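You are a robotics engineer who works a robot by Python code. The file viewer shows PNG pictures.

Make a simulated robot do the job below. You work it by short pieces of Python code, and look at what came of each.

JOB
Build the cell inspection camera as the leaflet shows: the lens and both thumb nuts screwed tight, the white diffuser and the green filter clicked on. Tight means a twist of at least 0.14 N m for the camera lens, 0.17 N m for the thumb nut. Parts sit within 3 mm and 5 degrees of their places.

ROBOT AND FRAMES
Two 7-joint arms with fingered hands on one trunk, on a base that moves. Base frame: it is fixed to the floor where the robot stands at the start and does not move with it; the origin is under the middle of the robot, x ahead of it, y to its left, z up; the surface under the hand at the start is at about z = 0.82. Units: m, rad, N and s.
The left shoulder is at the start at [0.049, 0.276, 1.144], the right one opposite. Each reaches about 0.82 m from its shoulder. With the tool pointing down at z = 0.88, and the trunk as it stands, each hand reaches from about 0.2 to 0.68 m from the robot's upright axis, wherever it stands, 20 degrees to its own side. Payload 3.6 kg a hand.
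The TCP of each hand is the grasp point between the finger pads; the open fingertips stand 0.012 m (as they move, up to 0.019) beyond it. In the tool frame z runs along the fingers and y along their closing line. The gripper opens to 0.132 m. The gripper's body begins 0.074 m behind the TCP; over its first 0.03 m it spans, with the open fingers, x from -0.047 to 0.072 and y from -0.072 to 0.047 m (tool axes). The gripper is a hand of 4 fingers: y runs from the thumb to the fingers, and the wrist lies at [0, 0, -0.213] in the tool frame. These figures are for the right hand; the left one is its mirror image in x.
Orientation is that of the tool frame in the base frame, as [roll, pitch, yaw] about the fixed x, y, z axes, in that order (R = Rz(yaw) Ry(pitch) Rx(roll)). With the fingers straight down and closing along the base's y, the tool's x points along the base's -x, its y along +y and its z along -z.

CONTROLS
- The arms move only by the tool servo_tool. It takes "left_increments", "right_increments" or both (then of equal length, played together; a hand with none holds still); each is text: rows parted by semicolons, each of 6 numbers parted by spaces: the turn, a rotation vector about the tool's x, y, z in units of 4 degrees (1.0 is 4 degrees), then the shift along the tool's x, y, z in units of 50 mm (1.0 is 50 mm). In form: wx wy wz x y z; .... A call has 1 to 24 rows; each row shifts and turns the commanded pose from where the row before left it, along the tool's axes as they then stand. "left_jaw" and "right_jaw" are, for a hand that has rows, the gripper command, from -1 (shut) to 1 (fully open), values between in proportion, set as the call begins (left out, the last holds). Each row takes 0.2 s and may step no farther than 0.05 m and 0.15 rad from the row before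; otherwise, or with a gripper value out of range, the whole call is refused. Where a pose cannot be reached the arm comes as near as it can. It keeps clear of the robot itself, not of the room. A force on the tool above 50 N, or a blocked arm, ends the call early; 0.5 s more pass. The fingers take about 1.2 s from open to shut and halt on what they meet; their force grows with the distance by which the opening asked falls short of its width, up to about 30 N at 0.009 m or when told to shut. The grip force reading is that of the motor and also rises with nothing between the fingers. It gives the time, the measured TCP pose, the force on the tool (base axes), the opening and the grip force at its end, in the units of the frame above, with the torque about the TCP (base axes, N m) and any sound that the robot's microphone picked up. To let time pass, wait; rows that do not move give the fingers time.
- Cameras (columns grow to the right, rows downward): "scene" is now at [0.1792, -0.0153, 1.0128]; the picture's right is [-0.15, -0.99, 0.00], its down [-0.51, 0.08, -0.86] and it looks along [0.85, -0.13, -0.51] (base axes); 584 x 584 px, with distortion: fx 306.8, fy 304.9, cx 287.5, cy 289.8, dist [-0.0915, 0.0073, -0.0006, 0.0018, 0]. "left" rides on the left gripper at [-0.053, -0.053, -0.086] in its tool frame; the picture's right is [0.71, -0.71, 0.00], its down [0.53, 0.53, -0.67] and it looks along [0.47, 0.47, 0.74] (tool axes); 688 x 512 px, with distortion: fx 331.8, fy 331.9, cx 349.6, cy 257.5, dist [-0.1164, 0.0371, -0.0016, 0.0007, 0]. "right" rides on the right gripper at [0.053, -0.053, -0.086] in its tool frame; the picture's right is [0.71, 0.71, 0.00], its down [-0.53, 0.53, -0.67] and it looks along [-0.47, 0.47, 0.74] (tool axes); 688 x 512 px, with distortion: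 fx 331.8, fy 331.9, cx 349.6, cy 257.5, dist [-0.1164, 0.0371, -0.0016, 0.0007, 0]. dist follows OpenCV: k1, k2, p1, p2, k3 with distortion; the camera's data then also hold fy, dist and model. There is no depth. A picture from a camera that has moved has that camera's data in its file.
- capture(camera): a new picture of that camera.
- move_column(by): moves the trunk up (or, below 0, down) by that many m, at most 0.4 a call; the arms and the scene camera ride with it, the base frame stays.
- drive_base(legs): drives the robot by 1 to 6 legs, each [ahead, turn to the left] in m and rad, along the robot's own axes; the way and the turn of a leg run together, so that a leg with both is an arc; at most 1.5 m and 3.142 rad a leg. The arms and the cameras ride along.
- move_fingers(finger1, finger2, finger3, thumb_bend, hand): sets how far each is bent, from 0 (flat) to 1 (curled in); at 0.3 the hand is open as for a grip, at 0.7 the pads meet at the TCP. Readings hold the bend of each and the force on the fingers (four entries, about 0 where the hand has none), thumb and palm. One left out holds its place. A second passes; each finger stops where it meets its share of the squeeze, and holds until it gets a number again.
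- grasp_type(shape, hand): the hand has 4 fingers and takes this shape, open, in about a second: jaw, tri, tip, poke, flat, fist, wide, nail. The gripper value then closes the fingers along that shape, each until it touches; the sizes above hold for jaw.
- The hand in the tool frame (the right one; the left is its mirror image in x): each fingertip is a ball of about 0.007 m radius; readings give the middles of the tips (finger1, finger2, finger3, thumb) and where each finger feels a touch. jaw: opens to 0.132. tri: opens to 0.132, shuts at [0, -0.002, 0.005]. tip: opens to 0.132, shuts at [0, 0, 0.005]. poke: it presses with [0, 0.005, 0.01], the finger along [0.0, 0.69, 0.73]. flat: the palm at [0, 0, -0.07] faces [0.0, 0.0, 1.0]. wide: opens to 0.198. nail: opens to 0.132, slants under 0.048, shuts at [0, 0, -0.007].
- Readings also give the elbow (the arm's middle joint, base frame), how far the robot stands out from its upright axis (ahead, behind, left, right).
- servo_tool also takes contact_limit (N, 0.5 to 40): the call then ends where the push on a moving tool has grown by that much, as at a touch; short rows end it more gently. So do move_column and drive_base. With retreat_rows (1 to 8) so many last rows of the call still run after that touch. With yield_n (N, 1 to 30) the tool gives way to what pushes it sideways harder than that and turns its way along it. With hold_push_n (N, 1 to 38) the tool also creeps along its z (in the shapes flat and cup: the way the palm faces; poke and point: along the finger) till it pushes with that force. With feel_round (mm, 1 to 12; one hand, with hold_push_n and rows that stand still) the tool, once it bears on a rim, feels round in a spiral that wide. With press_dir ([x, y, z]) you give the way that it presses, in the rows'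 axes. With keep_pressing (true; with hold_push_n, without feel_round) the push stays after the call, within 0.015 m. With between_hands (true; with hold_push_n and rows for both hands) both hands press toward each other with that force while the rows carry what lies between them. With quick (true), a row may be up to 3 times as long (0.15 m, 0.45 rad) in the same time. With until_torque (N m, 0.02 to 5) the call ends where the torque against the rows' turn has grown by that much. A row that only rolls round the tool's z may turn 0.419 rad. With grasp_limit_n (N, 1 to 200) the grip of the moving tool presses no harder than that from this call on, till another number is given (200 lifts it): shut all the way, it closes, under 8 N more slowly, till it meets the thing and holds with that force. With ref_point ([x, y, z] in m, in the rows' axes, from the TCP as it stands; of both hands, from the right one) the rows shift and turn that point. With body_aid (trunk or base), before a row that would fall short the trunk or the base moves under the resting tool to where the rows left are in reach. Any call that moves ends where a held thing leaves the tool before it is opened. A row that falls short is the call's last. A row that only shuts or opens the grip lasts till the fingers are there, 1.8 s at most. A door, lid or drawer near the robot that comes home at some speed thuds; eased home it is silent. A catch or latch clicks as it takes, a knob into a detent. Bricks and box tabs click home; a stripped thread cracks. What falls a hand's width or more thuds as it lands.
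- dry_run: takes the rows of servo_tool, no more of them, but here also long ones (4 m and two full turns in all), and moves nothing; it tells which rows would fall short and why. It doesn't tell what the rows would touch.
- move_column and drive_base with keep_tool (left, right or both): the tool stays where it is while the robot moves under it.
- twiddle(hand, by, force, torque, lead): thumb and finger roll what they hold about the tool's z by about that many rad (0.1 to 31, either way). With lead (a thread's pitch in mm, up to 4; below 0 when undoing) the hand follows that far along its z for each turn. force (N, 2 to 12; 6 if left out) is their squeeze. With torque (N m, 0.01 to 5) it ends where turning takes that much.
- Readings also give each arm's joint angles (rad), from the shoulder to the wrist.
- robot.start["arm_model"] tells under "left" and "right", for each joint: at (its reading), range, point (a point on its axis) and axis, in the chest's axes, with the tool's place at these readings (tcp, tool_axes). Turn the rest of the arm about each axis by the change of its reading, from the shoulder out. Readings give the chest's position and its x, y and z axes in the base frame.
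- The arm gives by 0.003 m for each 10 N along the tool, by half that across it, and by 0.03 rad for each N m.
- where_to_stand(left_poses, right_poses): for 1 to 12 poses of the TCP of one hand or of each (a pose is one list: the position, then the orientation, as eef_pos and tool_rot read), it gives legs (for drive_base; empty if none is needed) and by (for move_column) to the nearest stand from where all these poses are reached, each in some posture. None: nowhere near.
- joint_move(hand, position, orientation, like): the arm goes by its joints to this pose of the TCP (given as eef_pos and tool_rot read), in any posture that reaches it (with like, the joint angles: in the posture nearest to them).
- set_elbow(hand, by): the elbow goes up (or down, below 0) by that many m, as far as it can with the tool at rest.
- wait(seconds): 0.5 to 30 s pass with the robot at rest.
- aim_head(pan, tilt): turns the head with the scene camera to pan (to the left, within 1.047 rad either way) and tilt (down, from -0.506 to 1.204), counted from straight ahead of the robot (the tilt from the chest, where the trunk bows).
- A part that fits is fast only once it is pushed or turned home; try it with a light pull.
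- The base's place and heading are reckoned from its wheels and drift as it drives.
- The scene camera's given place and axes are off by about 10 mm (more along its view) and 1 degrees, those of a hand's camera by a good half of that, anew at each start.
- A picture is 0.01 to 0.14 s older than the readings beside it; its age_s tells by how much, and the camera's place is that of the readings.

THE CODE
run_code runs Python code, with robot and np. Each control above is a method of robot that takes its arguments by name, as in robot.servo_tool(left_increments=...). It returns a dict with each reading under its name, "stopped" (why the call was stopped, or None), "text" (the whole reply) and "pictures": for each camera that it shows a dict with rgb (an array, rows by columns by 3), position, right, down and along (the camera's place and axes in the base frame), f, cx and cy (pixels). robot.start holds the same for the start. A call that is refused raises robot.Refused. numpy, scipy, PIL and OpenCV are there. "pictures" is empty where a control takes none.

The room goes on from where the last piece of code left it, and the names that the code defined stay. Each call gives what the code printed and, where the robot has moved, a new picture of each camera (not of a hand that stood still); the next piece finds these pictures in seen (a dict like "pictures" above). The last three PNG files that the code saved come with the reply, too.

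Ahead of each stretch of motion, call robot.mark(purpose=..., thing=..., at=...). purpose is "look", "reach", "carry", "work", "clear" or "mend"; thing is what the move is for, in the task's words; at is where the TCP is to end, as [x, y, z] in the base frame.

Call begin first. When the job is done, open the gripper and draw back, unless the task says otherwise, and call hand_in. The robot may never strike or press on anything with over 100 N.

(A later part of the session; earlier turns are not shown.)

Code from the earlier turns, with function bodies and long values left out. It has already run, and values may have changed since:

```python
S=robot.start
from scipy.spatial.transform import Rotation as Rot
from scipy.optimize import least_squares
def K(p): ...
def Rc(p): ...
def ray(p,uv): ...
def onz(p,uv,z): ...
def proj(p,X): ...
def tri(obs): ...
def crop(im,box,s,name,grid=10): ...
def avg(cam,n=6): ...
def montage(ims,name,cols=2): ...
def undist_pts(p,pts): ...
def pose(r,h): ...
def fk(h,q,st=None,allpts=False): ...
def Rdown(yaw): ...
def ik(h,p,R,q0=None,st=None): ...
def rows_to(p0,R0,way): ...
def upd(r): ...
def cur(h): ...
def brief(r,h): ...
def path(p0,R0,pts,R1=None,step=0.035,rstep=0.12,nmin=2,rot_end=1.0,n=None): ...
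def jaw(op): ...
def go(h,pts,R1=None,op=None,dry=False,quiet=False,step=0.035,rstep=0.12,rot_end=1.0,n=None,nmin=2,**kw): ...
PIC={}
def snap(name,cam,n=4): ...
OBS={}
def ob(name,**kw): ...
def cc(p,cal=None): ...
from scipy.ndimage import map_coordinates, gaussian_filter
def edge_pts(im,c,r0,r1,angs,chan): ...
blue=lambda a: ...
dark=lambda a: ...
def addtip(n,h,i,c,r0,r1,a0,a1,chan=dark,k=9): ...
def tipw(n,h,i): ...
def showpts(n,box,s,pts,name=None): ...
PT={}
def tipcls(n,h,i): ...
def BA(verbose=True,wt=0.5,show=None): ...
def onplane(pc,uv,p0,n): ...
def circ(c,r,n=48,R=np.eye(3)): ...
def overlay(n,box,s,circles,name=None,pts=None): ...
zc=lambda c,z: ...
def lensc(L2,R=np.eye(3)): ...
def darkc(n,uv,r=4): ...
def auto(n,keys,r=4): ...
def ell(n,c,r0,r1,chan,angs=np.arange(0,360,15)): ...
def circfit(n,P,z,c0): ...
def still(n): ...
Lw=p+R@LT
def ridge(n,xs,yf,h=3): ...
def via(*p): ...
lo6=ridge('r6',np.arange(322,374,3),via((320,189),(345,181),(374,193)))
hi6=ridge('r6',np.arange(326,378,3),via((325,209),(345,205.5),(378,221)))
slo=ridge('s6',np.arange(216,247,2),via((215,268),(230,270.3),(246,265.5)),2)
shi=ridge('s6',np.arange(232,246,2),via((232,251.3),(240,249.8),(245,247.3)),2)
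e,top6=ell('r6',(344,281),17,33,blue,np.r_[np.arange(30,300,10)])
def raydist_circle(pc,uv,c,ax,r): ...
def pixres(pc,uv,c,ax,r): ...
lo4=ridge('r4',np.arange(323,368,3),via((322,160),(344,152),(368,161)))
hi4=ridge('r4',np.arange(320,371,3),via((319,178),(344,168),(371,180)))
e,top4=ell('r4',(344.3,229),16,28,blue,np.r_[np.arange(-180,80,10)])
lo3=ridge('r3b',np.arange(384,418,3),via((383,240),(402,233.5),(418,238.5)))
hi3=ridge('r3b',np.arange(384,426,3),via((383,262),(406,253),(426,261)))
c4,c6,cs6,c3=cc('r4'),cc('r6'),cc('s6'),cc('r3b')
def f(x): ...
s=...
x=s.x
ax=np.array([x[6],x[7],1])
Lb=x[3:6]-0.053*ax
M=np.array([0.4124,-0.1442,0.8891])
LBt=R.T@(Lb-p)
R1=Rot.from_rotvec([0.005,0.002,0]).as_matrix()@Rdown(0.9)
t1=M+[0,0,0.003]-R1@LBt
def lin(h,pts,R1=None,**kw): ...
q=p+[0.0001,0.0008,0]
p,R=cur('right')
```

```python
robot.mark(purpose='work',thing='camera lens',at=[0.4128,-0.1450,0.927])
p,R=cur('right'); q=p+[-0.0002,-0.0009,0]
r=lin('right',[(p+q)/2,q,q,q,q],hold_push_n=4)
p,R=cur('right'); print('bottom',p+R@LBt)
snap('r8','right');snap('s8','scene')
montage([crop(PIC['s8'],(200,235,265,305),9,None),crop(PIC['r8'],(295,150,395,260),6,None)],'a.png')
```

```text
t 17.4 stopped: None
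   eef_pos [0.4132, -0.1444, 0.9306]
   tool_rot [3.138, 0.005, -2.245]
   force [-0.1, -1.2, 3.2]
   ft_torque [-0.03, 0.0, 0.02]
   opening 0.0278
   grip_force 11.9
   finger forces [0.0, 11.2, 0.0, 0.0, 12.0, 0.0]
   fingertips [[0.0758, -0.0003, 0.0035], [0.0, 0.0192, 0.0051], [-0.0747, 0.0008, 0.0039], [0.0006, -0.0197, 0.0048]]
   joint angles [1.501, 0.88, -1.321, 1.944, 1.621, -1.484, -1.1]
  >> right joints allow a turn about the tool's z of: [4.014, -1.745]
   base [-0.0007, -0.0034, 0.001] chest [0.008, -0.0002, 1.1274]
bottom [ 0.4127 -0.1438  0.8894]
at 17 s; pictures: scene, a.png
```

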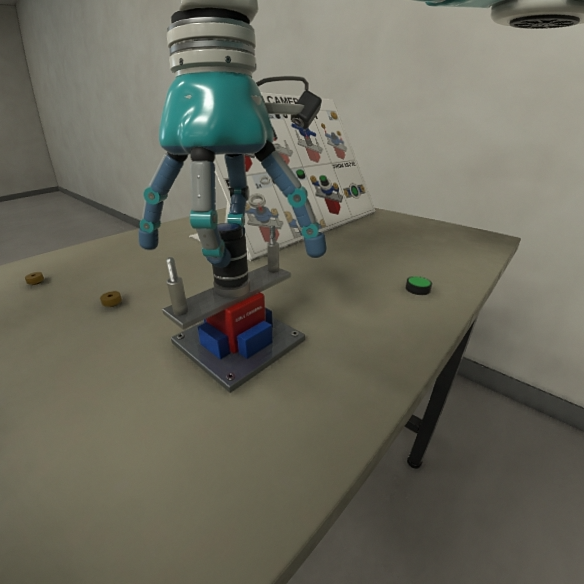

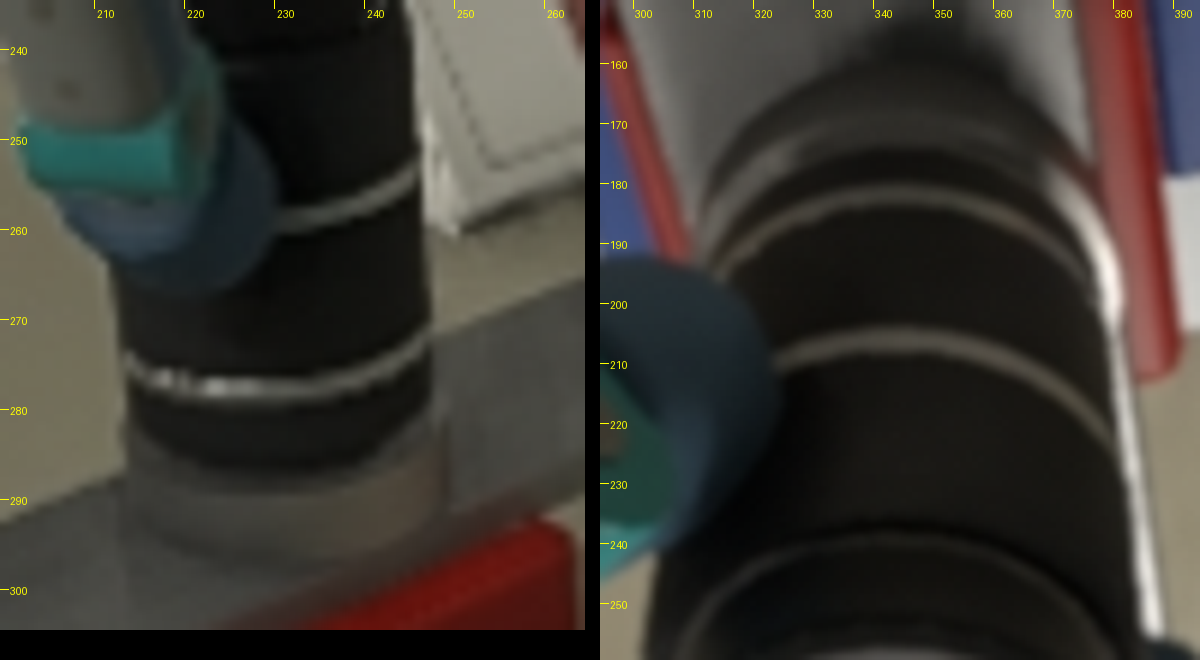

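```python
def ringz(n):
    P=ridge(n,np.arange(217,246,2),via((216,276.5+DY[0]),(229,278+DY[0]),(246,273+DY[0])),3)
    pc=cc(n); s=least_squares(lambda z:pixres(pc,P,np.array([0.4124,-0.1445,z[0]]),np.array([0,0,1.]),0.0158),[0.90],x_scale=0.001,diff_step=1e-4); return s.x[0],np.std(s.fun)
DY=[0]
print('before',ringz('s7'),ringz('s8'))
r=upd(robot.twiddle(hand='right',by=6.3,force=8,torque=0.19,lead=1.0)); brief(r,'right')
snap('r9','right');snap('s9','scene'); print('after',ringz('s9'))
montage([crop(PIC['s9'],(200,235,265,305),9,None),crop(PIC['r9'],(270,150,420,320),4,None)],'a.png')
```

```text
before (np.float64(0.901002706069137), np.float64(0.2583946797675141)) (np.float64(0.9010460583138272), np.float64(0.21532780727982934))
t 36.5 stopped: None
   eef_pos [0.4106, -0.1441, 0.9297]
   tool_rot [-3.141, 0.0, 0.882]
   force [0.7, 0.2, -0.5]
   ft_torque [0.0, 0.02, 0.01]
   opening 0.0384
   grip_force 0.1
   finger forces [0.0, 0.0, 0.1, 0.1, 0.1, 0.1]
   fingertips [[0.0949, 0.0003, -0.0079], [0.0006, 0.0256, 0.0051], [-0.095, -0.0003, -0.0077], [-0.0005, -0.0265, 0.0051]]
   joint angles [1.326, 0.815, -1.096, 1.944, 1.517, -1.67, 2.065]
  >> fingers rolled: 6.301
  >> strokes: 3
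   base [-0.0007, -0.0034, 0.001] chest [0.0091, 0.0008, 1.1279]
after (np.float64(0.9001401694836141), np.float64(0.16416338347790513))
at 36 s; pictures: scene, right, a.png
```

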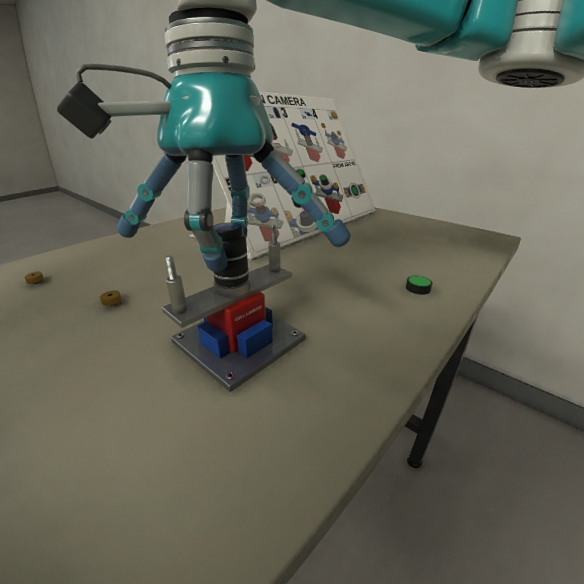

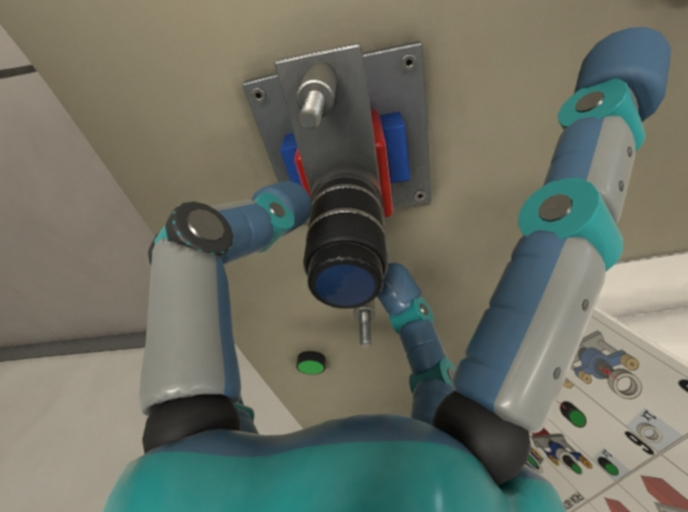

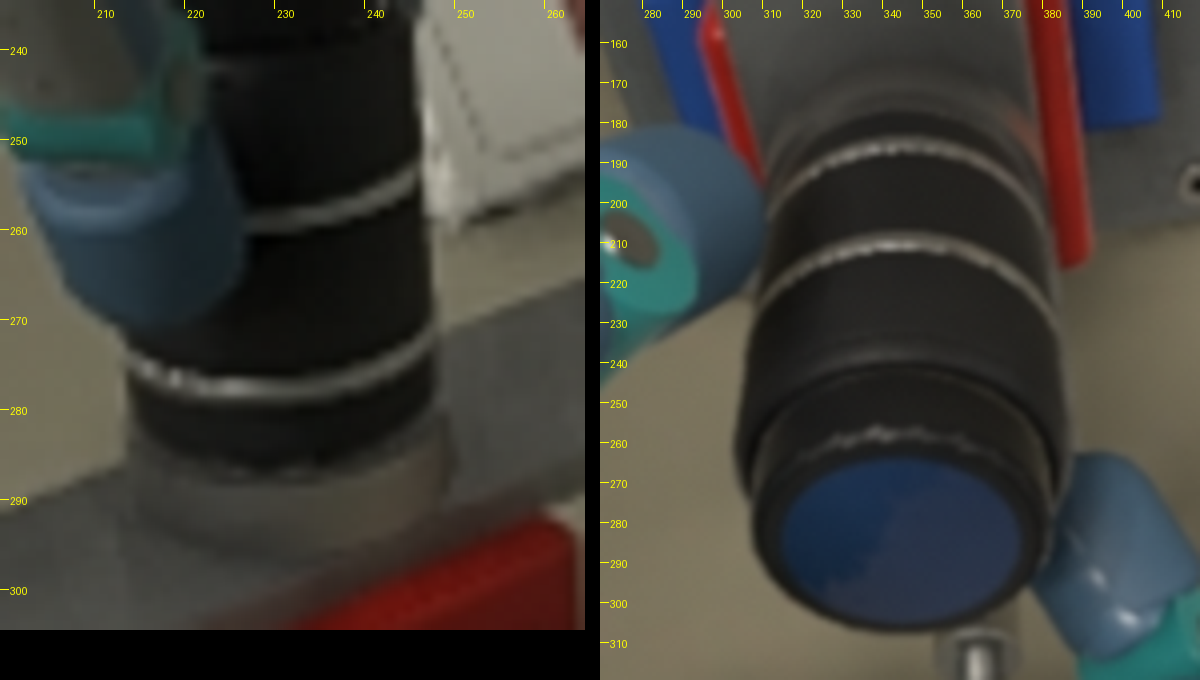

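```python
def auto(n,keys,r=4,shift=(0,0)):
    for k in keys:
        u=proj(cc(n),PT[k])[0]; c=darkc(n,u+shift,r); print(n,k,np.round(u,1),np.round(np.array(c)-u,1)); ob(k,**{n:c})
auto('r9',['sFL','sNL','sFR'],4); auto('s9',['nutA','nutB','sFL','sNL','sNR'],3); auto('s8',['nutA','nutB','sFL','sNL','sNR'],3)
montage([overlay('r9',(285,55,345,135),7,[],pts=[PT['tL']]),overlay('r9',(340,300,390,360),9,[],pts=[PT['tR']]),crop(PIC['r9'],(285,340,335,385),10,None),overlay('r9',(240,35,440,215),3,[],pts=[PT[k] for k in['sFL','sNL','sFR','pNL','pFL']])],'a.png',2)
```

```text
r9 sFL [408.9  62.5] [-0.3 -0.6]
r9 sNL [258.5  94.8] [-0.6  0.2]
r9 sFR [419.8 196. ] [-0.  -0.4]
s9 nutA [109.4 294.6] [ 0.2 -0.1]
s9 nutB [ 32.5 274.4] [ 0.2 -0.1]
s9 sFL [180.1 334.7] [0.5 1. ]
s9 sNL [230.  374.8] [-0.1 -0. ]
s9 sNR [294.6 332.1] [-0.   0.1]
s8 nutA [109.5 295.3] [-0.1  0. ]
s8 nutB [ 32.8 275. ] [-0.1 -0.1]
s8 sFL [180.1 335.5] [0.4 0.5]
s8 sNL [230.  375.5] [-0.1  0.1]
s8 sNR [294.5 332.9] [-0.  -0.3]
at 36 s; pictures: a.png
```

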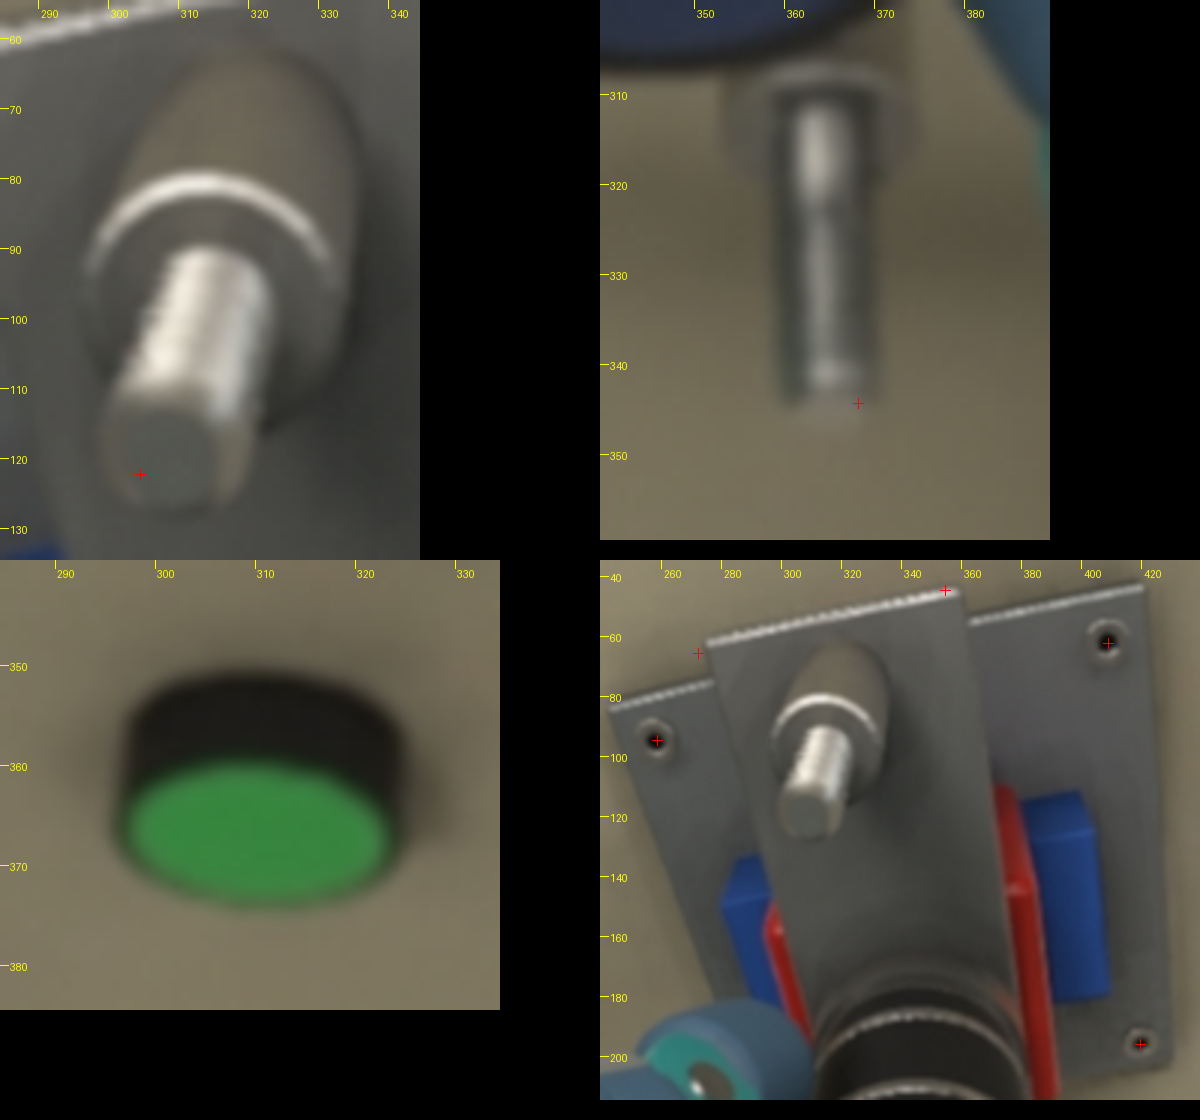

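```python
e,P=ell('r9',(344.5,285),17,33,blue); c,rr,sd=circfit('r9',P,0.9422,M); print('lens top',c,rr,sd)
p,R=cur('right')
r=go('right',[[c[0],c[1],0.9288]],Rdown(0.882-np.pi),n=1)
r=upd(robot.twiddle(hand='right',by=31,force=10,torque=0.19,lead=0.9)); brief(r,'right')
snap('r10','right');snap('s10','scene'); DY[0]=2.5; print('after',ringz('s10'))
montage([crop(PIC['s10'],(200,235,265,305),9,None),crop(PIC['r10'],(270,150,420,320),4,None)],'a.png')
```

```text
lens top [ 0.4124 -0.144   0.9422] 0.010723429486549274 0.00025338221221500443
t 37.1 stopped: None
   eef_pos [0.4135, -0.1426, 0.9277]
   tool_rot [-3.141, 0.002, 0.882]
   force [0.3, -0.4, -0.7]
   ft_torque [-0.01, 0.0, 0.0]
   opening 0.0393
   grip_force 0.0
   finger forces [0.0, 0.1, 0.0, 0.0, 0.0, 0.0]
   fingertips [[0.0958, -0.0002, -0.0092], [0.0006, 0.0256, 0.0051], [-0.0962, 0.0002, -0.0094], [-0.0005, -0.0265, 0.0051]]
   joint angles [1.326, 0.81, -1.098, 1.936, 1.513, -1.669, 2.058]
  >> right joints allow a turn about the tool's z of: [0.873, -5.061]
   base [-0.0007, -0.0034, 0.001] chest [0.0091, 0.0008, 1.1279]
   err mm [ 1.0939  1.3619 -1.1   ] deg [-0.0669  0.0991 -0.    ]
t 94.3 stopped: the twist at the wrist rose to the torque asked for
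   eef_pos [0.4117, -0.1452, 0.9237]
   tool_rot [3.141, 0.004, 1.169]
   force [-0.5, -0.1, 0.3]
   ft_torque [0.01, -0.02, 0.02]
   opening 0.0385
   grip_force 0.1
   finger forces [0.0, 0.1, 0.1, 0.0, 0.0, 0.0]
   fingertips [[0.0934, -0.0002, -0.007], [0.0006, 0.0256, 0.0051], [-0.0952, 0.0007, -0.0072], [-0.0005, -0.0265, 0.0051]]
   joint angles [1.173, 0.724, -0.911, 1.937, 1.4, -1.84, 1.752]
  >> fingers rolled: 12.357
  >> strokes: 6
  >> stopped: the twist at the wrist rose to the torque asked for
   base [-0.0007, -0.0034, 0.001] chest [0.0091, 0.0008, 1.1279]
after (np.float64(0.8985436888877584), np.float64(0.22823479977718059))
at 94 s; pictures: scene, right, a.png
```

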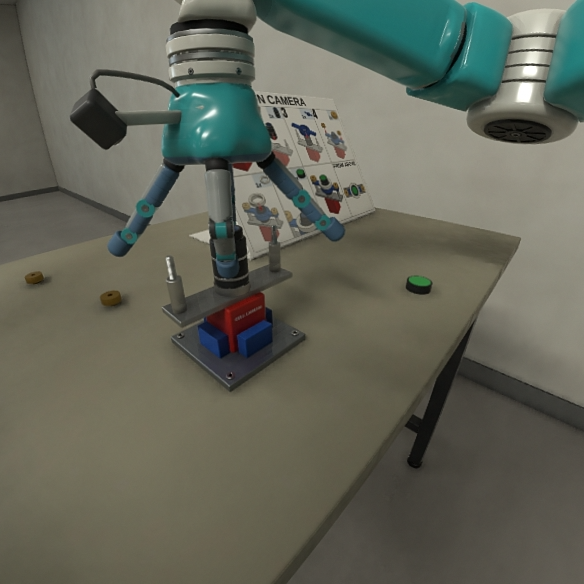

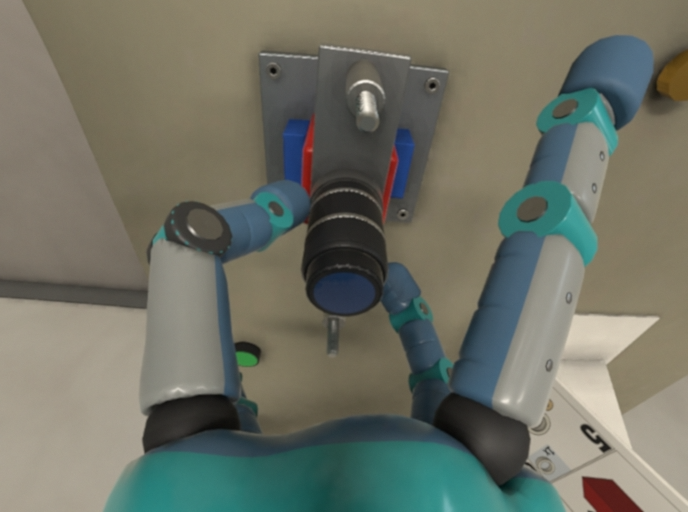

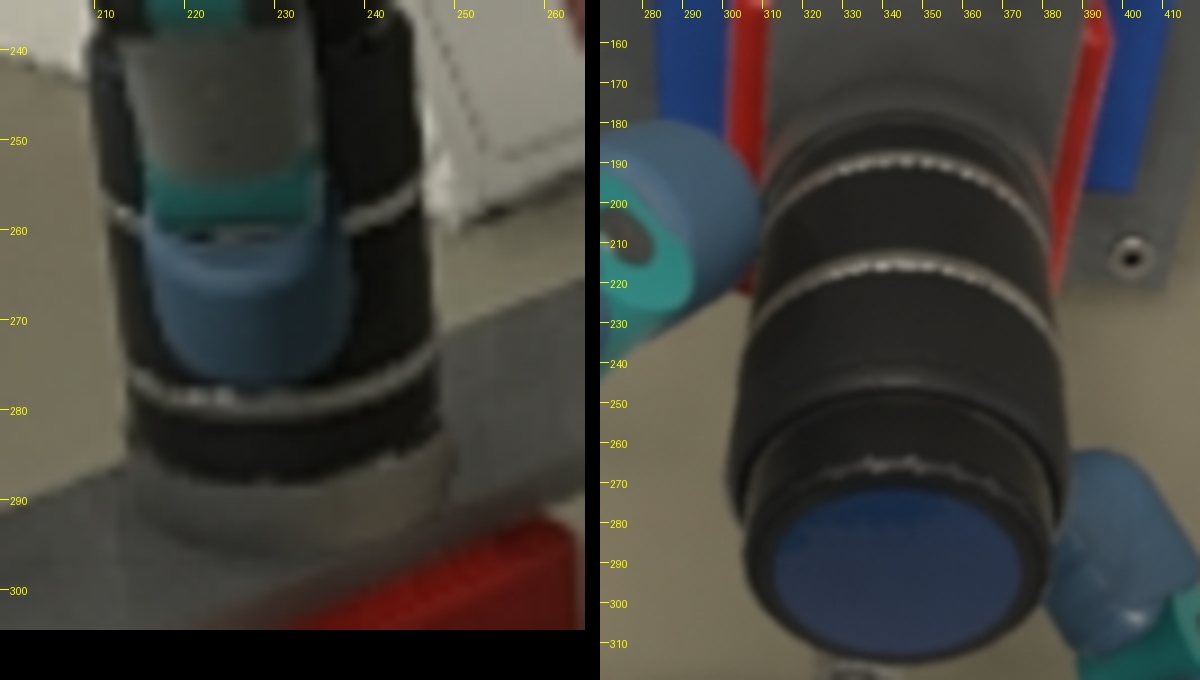

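```python
print(r['text'][-400:])
M=np.array([0.4124,-0.1443,0.8891])
snap('s10','scene',10)
def prof(n,x0,x1,y0,y1): 
    return PIC[n]['rgb'].astype(float).mean(-1)[y0:y1,x0:x1].mean(1).round(0)
print('s6 ',list(zip(range(266,300),prof('s6',228,234,266,300))))
print('s10',list(zip(range(275,300),prof('s10',228,234,275,300))))
def bright(n,box,s,g=2.2):
    q=np.clip(PIC[n]['rgb'].astype(float)*g,0,255).astype(np.uint8); return crop(q,box,s,None)
montage([bright('s6',(205,255,260,302),11),bright('s10',(205,255,260,302),11),bright('r9',(305,165,390,220),7,1.8),bright('r10',(305,165,390,220),7,1.8)],'a.png')
```

```text
0.322, -0.4078, 1.0653]
trunk travel left (down, up): [-0.404, 0.272]
robot x, y, heading: [-0.0007, -0.0034, 0.001]
stands out: [0.522, 0.259, 0.57, 0.478]
chest position: [0.0091, 0.0008, 1.1279]
chest axes: [[0.9993, 0.0, -0.0373], [0.0, 1.0, 0.0], [0.0373, 0.0, 0.9993]]
head pan, tilt: [-0.55, 0.499]
fingers rolled: 12.357
strokes: 6
stopped: the twist at the wrist rose to the torque asked for
s6  [(266, np.float64(18.0)), (267, np.float64(19.0)), (268, np.float64(17.0)), (269, np.float64(19.0)), (270, np.float64(89.0)), (271, np.float64(80.0)), (272, np.float64(48.0)), (273, np.float64(26.0)), (274, np.float64(23.0)), (275, np.float64(24.0)), (276, np.float64(24.0)), (277, np.float64(23.0)), (278, np.float64(19.0)), (279, np.float64(37.0)), (280, np.float64(57.0)), (281, np.float64(50.0)), (282, np.float64(43.0)), (283, np.float64(47.0)), (284, np.float64(48.0)), (285, np.float64(38.0)), (286, np.float64(23.0)), (287, np.float64(24.0)), (288, np.float64(48.0)), (289, np.float64(56.0)), (290, np.float64(63.0)), (291, np.float64(63.0)), (292, np.float64(62.0)), (293, np.float64(59.0)), (294, np.float64(56.0)), (295, np.float64(55.0)), (296, np.float64(51.0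)), (297, np.float64(51.0)), (298, np.float64(52.0)), (299, np.float64(57.0))]
s10 [(275, np.float64(37.0)), (276, np.float64(36.0)), (277, np.float64(28.0)), (278, np.float64(40.0)), (279, np.float64(62.0)), (280, np.float64(63.0)), (281, np.float64(38.0)), (282, np.float64(17.0)), (283, np.float64(20.0)), (284, np.float64(21.0)), (285, np.float64(21.0)), (286, np.float64(20.0)), (287, np.float64(20.0)), (288, np.float64(33.0)), (289, np.float64(62.0)), (290, np.float64(61.0)), (291, np.float64(59.0)), (292, np.float64(57.0)), (293, np.float64(54.0)), (294, np.float64(51.0)), (295, np.float64(50.0)), (296, np.float64(49.0)), (297, np.float64(52.0)), (298, np.float64(57.0)), (299, np.float64(59.0))]
at 94 s; pictures: a.png
```

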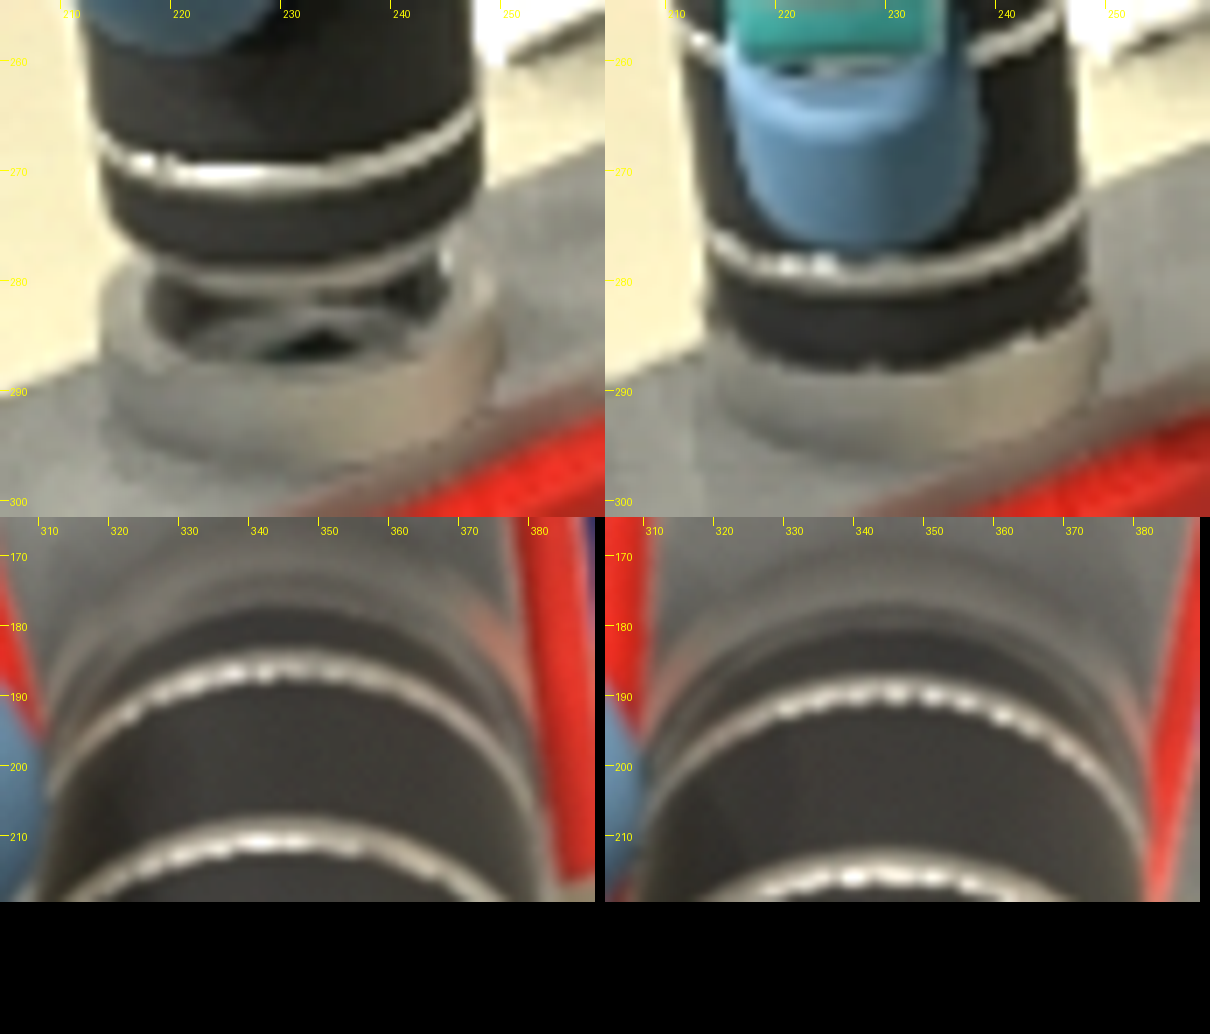

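```python
q=lambda n,box,s:crop(np.clip(PIC[n]['rgb'].astype(float)*1.3,0,255).astype(np.uint8),box,s,None,20)
montage([q('r7',(500,0,688,512),2.2),q('l0',(500,0,688,512),2.2),q('r0',(500,0,688,512),2.2)],'a.png',3)
def rotst(st,a,dx=0):
    Rz=Rot.from_euler('z',a).as_matrix(); s=dict(st); s['chest axes']=(Rz@np.array(st['chest axes']).T).T; s['chest position']=Rz@np.array(st['chest position'])+[dx,0,0]; return s
for a in(-0.35,-0.45,-0.55):
    st=rotst(S,a); print('turn',a)
    for h,n,qq in [('left','nutB',[0.705,0.074,0.835]),('left','nutBhi',[0.705,0.074,0.93]),('left','nutA',[0.569,-0.03,0.835]),('left','bridge',[0.577,0.279,0.83]),('left','postR',[0.428,-0.197,0.93]),('left','postL',[0.397,-0.09,0.93]),('left','diff',[0.363,0.157,0.83]),('right','filter',[0.389,-0.404,0.83]),('right','mount',[0.412,-0.144,0.94]),('right','postR',[0.428,-0.197,0.93])]:
        j,e=ik(h,np.array(qq),Rdown(a),st=st); print('  ',h,n,j.round(2),round(e,4))
for uv in [(640,0),(612,85),(575,200)]: print('edge',onz(cc('r7'),uv,0.819))
for uv in [(600,135),(622,160),(585,225),(688,232),(650,330)]: print('trunk ray',uv,[onz(cc('r7'),uv,z).round(3) for z in (0.9,0.8,0.7,0.5)])
```

```text
turn -0.35
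   left nutB [ 1.38  0.54 -1.29  0.48 -1.57  1.41 -1.38] 0.0
   left nutBhi [ 1.51  0.65 -1.26  0.61 -1.56  1.57 -1.31] 0.0
   left nutA [ 1.34  0.64 -1.29  1.27 -1.68  1.44 -0.68] 0.0
   left bridge [ 1.03  1.41 -1.24  1.66 -1.57  1.25 -1.1 ] 0.0
   left postR [ 1.62  0.25 -1.27  1.22 -1.57  1.57 -0.29] 0.0
   left postL [ 1.49  0.57 -1.22  1.79 -1.59  1.61 -0.07] 0.0
   left diff [ 0.95  1.29 -1.21  2.45 -1.89  1.41 -0.18] 0.0
   right filter [ 1.22  0.9  -1.25  1.56  1.44 -1.42 -0.67] 0.0
   right mount [ 1.57  0.39 -1.21  1.49  1.55 -1.62 -0.16] 0.0
   right postR [ 1.52  0.48 -1.22  1.47  1.53 -1.61 -0.29] 0.0
turn -0.45
   left nutB [ 1.28  0.82 -1.26  0.86 -1.59  1.41 -1.29] 0.0
   left nutBhi [ 1.41  0.9  -1.22  0.93 -1.55  1.57 -1.26] 0.0
   left nutA [ 1.27  0.81 -1.26  1.44 -1.69  1.43 -0.69] 0.0
   left bridge [ 0.99  1.59 -1.31  1.76 -1.51  1.14 -1.18] 0.0
   left postR [ 1.57  0.4  -1.25  1.38 -1.58  1.58 -0.29] 0.0
   left postL [ 1.45  0.7  -1.2   1.91 -1.59  1.61 -0.08] 0.0
   left diff [ 0.21  0.91 -0.34  2.51 -2.07  2.01 -0.51] 0.0006
   right filter [ 1.28  0.74 -1.27  1.41  1.44 -1.43 -0.65] 0.0
   right mount [ 1.62  0.26 -1.23  1.35  1.56 -1.61 -0.16] 0.0
   right postR [ 1.58  0.34 -1.24  1.32  1.54 -1.6  -0.29] 0.0
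turn -0.55
   left nutB [ 1.19  1.03 -1.23  1.08 -1.58  1.39 -1.29] 0.0
   left nutBhi [ 1.33  1.11 -1.19  1.14 -1.53  1.56 -1.27] 0.0
   left nutA [ 1.2   0.97 -1.24  1.59 -1.69  1.42 -0.71] 0.0
   left bridge [ 0.99  1.76 -1.44  1.85 -1.46  1.02 -1.28] 0.0
   left postR [ 1.52  0.54 -1.23  1.53 -1.59  1.59 -0.29] 0.0
   left postL [ 1.4   0.82 -1.18  2.02 -1.58  1.61 -0.09] 0.0
   left diff [ 0.06  0.93 -0.19  2.51 -2.03  2.01 -0.63] 0.017
   right filter [ 1.35  0.57 -1.3   1.24  1.45 -1.44 -0.65] 0.0
   right mount [ 1.67  0.12 -1.24  1.2   1.57 -1.59 -0.17] 0.0
   right postR [ 1.63  0.2  -1.25  1.15  1.55 -1.58 -0.3 ] 0.0
edge [ 0.2689 -0.2369  0.819 ]
edge [ 0.2576 -0.198   0.819 ]
edge [ 0.2365 -0.1187  0.819 ]
trunk ray (600, 135) [array([ 0.315, -0.193,  0.9  ]), array([ 0.231, -0.163,  0.8  ]), array([ 0.147, -0.133,  0.7  ]), array([-0.022, -0.073,  0.5  ])]
trunk ray (622, 160) [array([ 0.299, -0.184,  0.9  ]), array([ 0.201, -0.147,  0.8  ]), array([ 0.104, -0.11 ,  0.7  ]), array([-0.091, -0.035,  0.5  ])]
trunk ray (585, 225) [array([ 0.295, -0.15 ,  0.9  ]), array([ 0.196, -0.085,  0.8  ]), array([ 0.096, -0.02 ,  0.7  ]), array([-0.104,  0.109,  0.5  ])]
trunk ray (688, 232) [array([ 0.236, -0.152,  0.9  ]), array([ 0.088, -0.088,  0.8  ]), array([-0.06 , -0.025,  0.7  ]), array([-0.356,  0.101,  0.5  ])]
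trunk ray (650, 330) [array([ 0.191, -0.069,  0.9  ]), array([0.006, 0.061, 0.8  ]), array([-0.179,  0.192,  0.7  ]), array([-0.549,  0.452,  0.5  ])]
at 94 s; pictures: a.png
```

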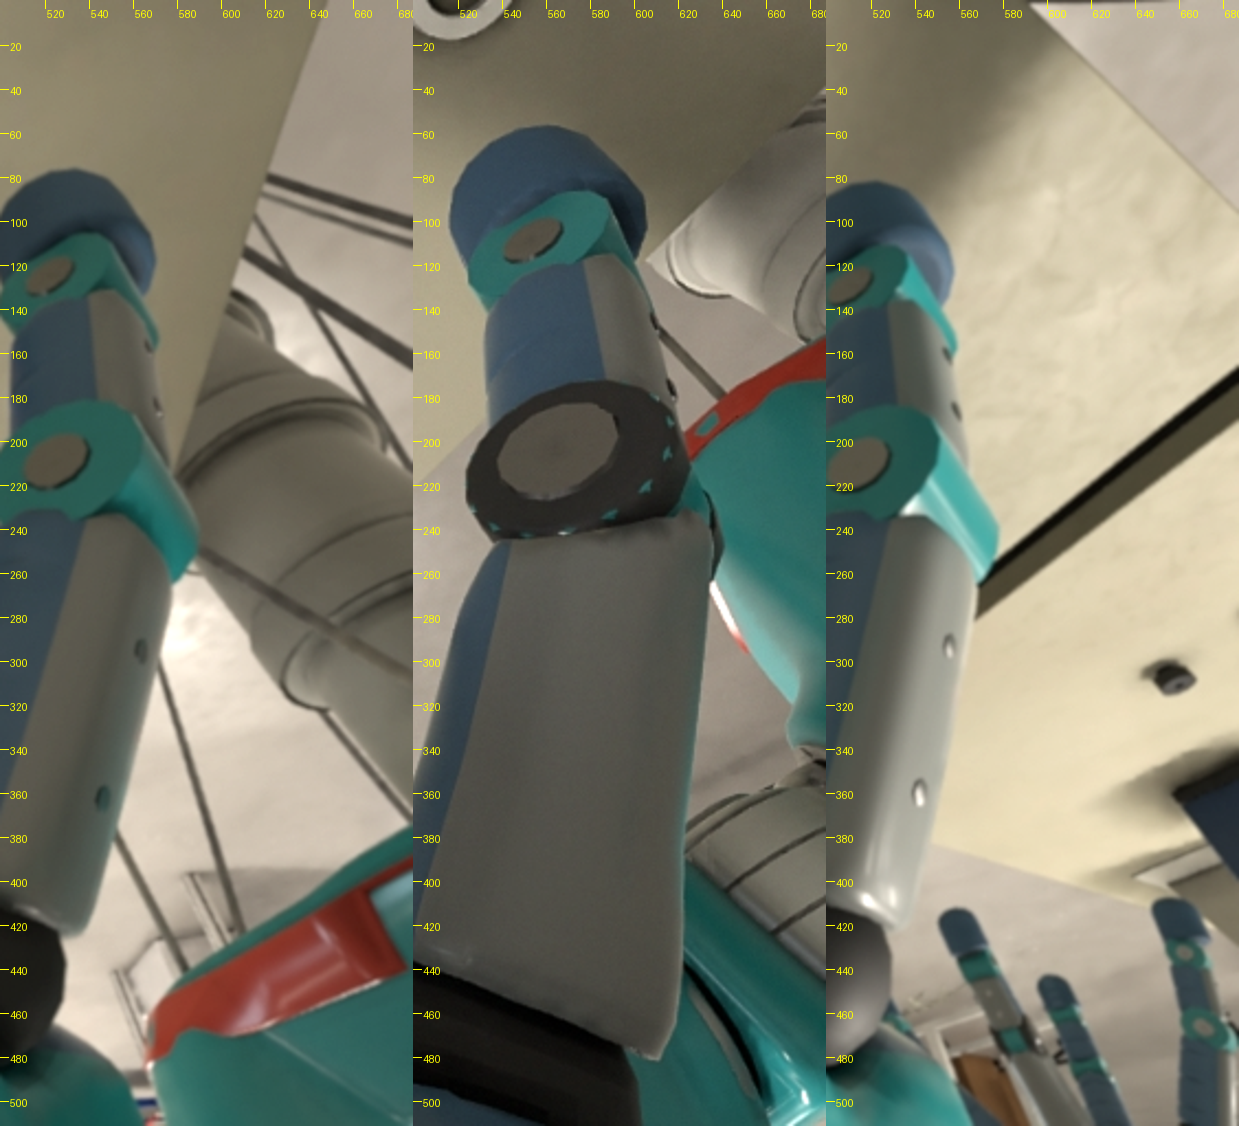

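```python
p,R=cur('right')
robot.mark(purpose='clear',thing='camera lens',at=[0.497,-0.275,1.04])
def path2(p0,R0,pts,dyaw,n,r0=0.15,R1=None):
    way=path(p0,R0,pts,None,n=n); out=[]
    for k,(q,_) in enumerate(way):
        a=np.clip(((k+1)/n-r0)/(1-r0),0,1); a=0.75*a+0.25*(3*a*a-2*a**3)
        out.append((q,Rot.from_euler('z',dyaw*a).as_matrix()@R0))
    return out
way=path2(p,R,[[p[0],p[1],1.02],[0.497,-0.275,1.04]],2.55,24,0.17)
rows=rows_to(p,R,way); print(robot.dry_run(right_increments=rows)['text']); print(np.array([w[0] for w in way[:8]]))
r=upd(robot.servo_tool(right_increments=rows,right_jaw=jaw(0.05))); brief(r,'right')
snap('r11','right');snap('s11','scene')
```

```text
every row is in reach
right fingertips at the last pose, as now bent (base frame): [[0.419, -0.325, 1.046], [0.483, -0.253, 1.035], [0.577, -0.223, 1.049], [0.511, -0.296, 1.035]]
[[ 0.4117 -0.1452  0.9283]
 [ 0.4117 -0.1452  0.9342]
 [ 0.4117 -0.1452  0.9413]
 [ 0.4117 -0.1452  0.9495]
 [ 0.4118 -0.1454  0.9587]
 [ 0.412  -0.1457  0.9687]
 [ 0.4127 -0.1468  0.9794]
 [ 0.4143 -0.1492  0.9904]]
t 99.6 stopped: None
   eef_pos [0.4979, -0.2742, 1.0396]
   tool_rot [3.141, 0.002, -2.559]
   force [0.1, -0.4, 0.2]
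   ft_torque [0.0, -0.01, 0.01]
   opening 0.0496
   grip_force 0.0
   finger forces [0.0, 0.0, 0.1, 0.0, 0.1, 0.2]
   fingertips [[0.0934, -0.0002, -0.007], [0.0008, 0.0319, 0.0048], [-0.0952, 0.0007, -0.0072], [0.0001, -0.0322, 0.0049]]
   joint angles [1.494, 1.072, -1.056, 1.59, 1.705, -1.784, -1.292]
  >> right joints allow a turn about the tool's z of: [4.363, -1.571]
   base [-0.0007, -0.0034, 0.001] chest [0.0099, -0.0002, 1.1256]
at 100 s; pictures: scene, right
```

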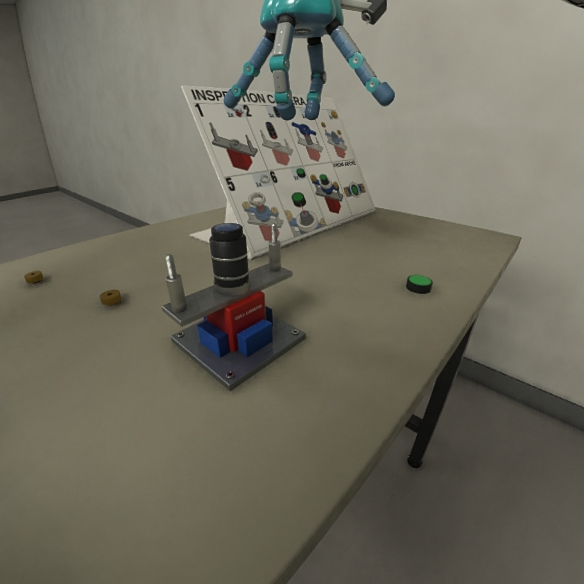

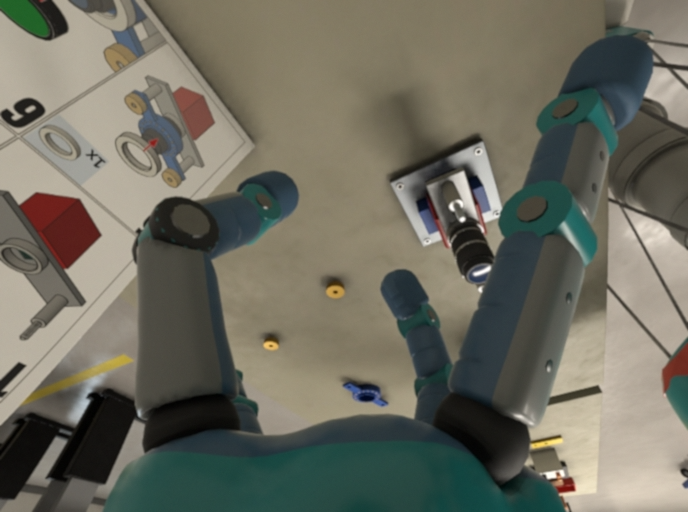

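```python
auto('r11',['sFL','sNL','sFR','sNR','nutA','nutB'],3); auto('s11',['nutA','nutB','sFL','sNL','sNR'],3)
robot.mark(purpose='reach',thing='blue ring light bridge',at=[0.577,0.283,0.835])
r=upd(robot.drive_base(legs=[[0,-0.38]],contact_limit=15)); brief(r,'left')
r=upd(robot.aim_head(pan=0.42,tilt=0.52)); print(r['text'])
snap('r12','right');snap('s12','scene');snap('l12','left')
```

```text
r11 sFL [428.3 240.7] [-2.4 -1.7]
r11 sNL [498.2 213.8] [5.5 0.7]
r11 sFR [401.2 186.1] [-1.6  0.1]
r11 sNR [479.9 151. ] [-1.9  0.4]
r11 nutA [336.1 291.5] [-1.1  0.2]
r11 nutB [271.4 345.2] [-0.9  0.4]
s11 nutA [109.1 293.9] [ 0.1 -0.2]
s11 nutB [ 32.2 273.7] [ 0.2 -0.2]
s11 sFL [179.9 333.9] [0.8 1.1]
s11 sNL [229.9 373.9] [-0.  -0.2]
s11 sNR [294.7 331.3] [0.2 1.4]
t 103.5 stopped: None
   eef_pos [0.5413, 0.1717, 1.162]
   tool_rot [-3.14, -0.001, 2.768]
   force [-0.3, -0.4, -0.3]
   ft_torque [0.01, 0.01, -0.02]
   opening 0.132
   grip_force 0.1
   finger forces [0.1, 0.0, 0.0, 0.0, 0.0, 0.0]
   fingertips [[-0.0727, -0.0002, 0.0049], [-0.0007, 0.0728, 0.0049], [0.0729, 0.0008, 0.0055], [0.0, -0.0733, 0.0054]]
   joint angles [1.681, 1.292, -1.0, 1.611, -1.232, 2.0, -0.77]
   base [0.0057, 0.0161, -0.376] chest [0.0143, 0.0179, 1.1245]
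t: 105.2
left_eef_pos: [0.5413, 0.1716, 1.162]
left_tool_rot: [-3.14, -0.001, 2.768]
left_force: [-0.1, 0.3, 0.1]
left_ft_torque: [-0.02, 0.01, 0.02]
left_opening: 0.132
left_grip_force: 0.0
left_shape: jaw
left_bend: [0.3, 0.3, 0.3, 0.3]
left_finger forces: [0.0, 0.1, 0.0, 0.0, 0.0, 0.1]
left_fingertips: [[-0.0727, -0.0002, 0.0049], [-0.0007, 0.0728, 0.0049], [0.0729, 0.0008, 0.0055], [0.0, -0.0733, 0.0054]]
left_joint angles: [1.681, 1.292, -1.0, 1.611, -1.232, 2.0, -0.77]
left_elbow: [0.4156, 0.3987, 1.2465]
right_eef_pos: [0.3707, -0.4195, 1.0409]
right_tool_rot: [3.14, 0.002, -2.935]
right_force: [-0.1, -0.5, 0.0]
right_ft_torque: [0.0, -0.01, 0.03]
right_opening: 0.0496
right_grip_force: 0.0
right_shape: tip
right_bend: [0.08, 0.55, 0.06, 0.55]
right_finger forces: [0.1, 0.1, 0.0, 0.2, 0.0, 0.0]
right_fingertips: [[0.0934, -0.0002, -0.007], [0.0008, 0.0319, 0.0048], [-0.0952, 0.0007, -0.0072], [0.0001, -0.0322, 0.0049]]
right_joint angles: [1.492, 1.072, -1.054, 1.59, 1.703, -1.784, -1.292]
right_elbow: [0.1073, -0.5206, 1.1895]
trunk travel left (down, up): [-0.403, 0.273]
robot x, y, heading: [0.0057, 0.0161, -0.376]
stands out: [0.589, 0.25, 0.57, 0.538]
chest position: [0.0142, 0.018, 1.1245]
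chest axes: [[0.9302, -0.3652, -0.0378], [0.3654, 0.9308, 0.0], [0.0352, -0.0138, 0.9993]]
head pan, tilt: [0.421, 0.518]
at 105 s; pictures: scene, right, left
```

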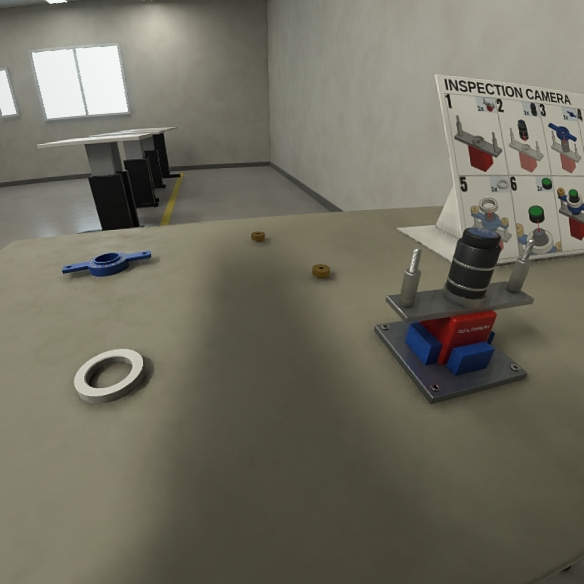

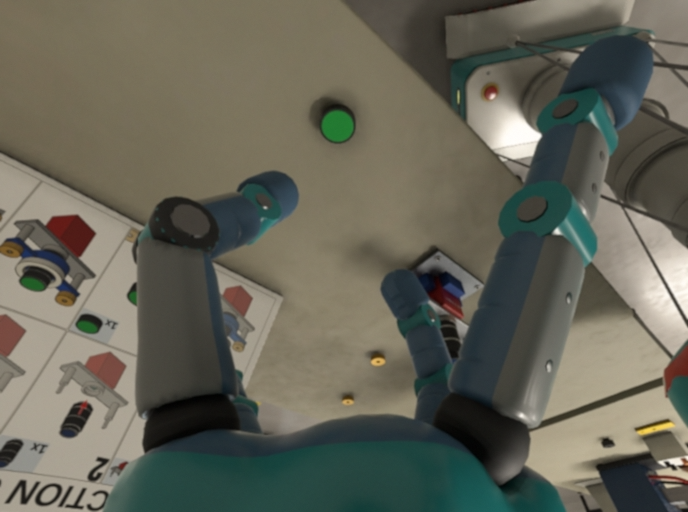

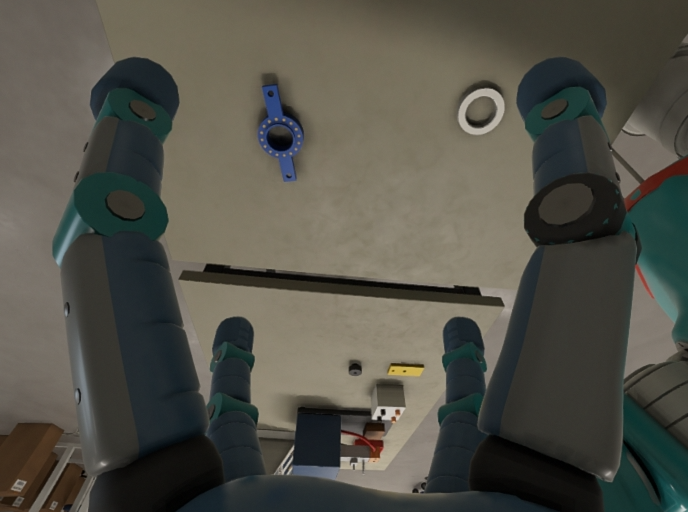

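```python
for k in['sNL','sFL']: OBS[k].pop('r11')
OBS['sNR'].pop('s11')
st=['sFL','sNL','sNR','nutA','nutB','bhR']
montage([overlay('s12',(55,240,160,290),6,[],pts=[PT['bhR']]),overlay('s12',(240,220,345,290),6,[],pts=[PT['nutA'],PT['nutB']]),overlay('l12',(235,65,325,190),4.5,[],pts=[PT['bhR']]),overlay('r12',(325,235,495,415),3.2,[],pts=[PT[k] for k in st+['sFR']])],'a.png')
overlay('s12',(365,220,545,410),6,[],'b.png',[PT[k] for k in st+['tL','tR']])
montage([crop(PIC['s12'],(65,340,155,410),7,None),crop(PIC['l12'],(445,75,520,145),7,None),crop(PIC['r12'],(305,90,370,155),7,None)],'c.png')
```

```text
at 105 s; pictures: a.png, b.png, c.png
```

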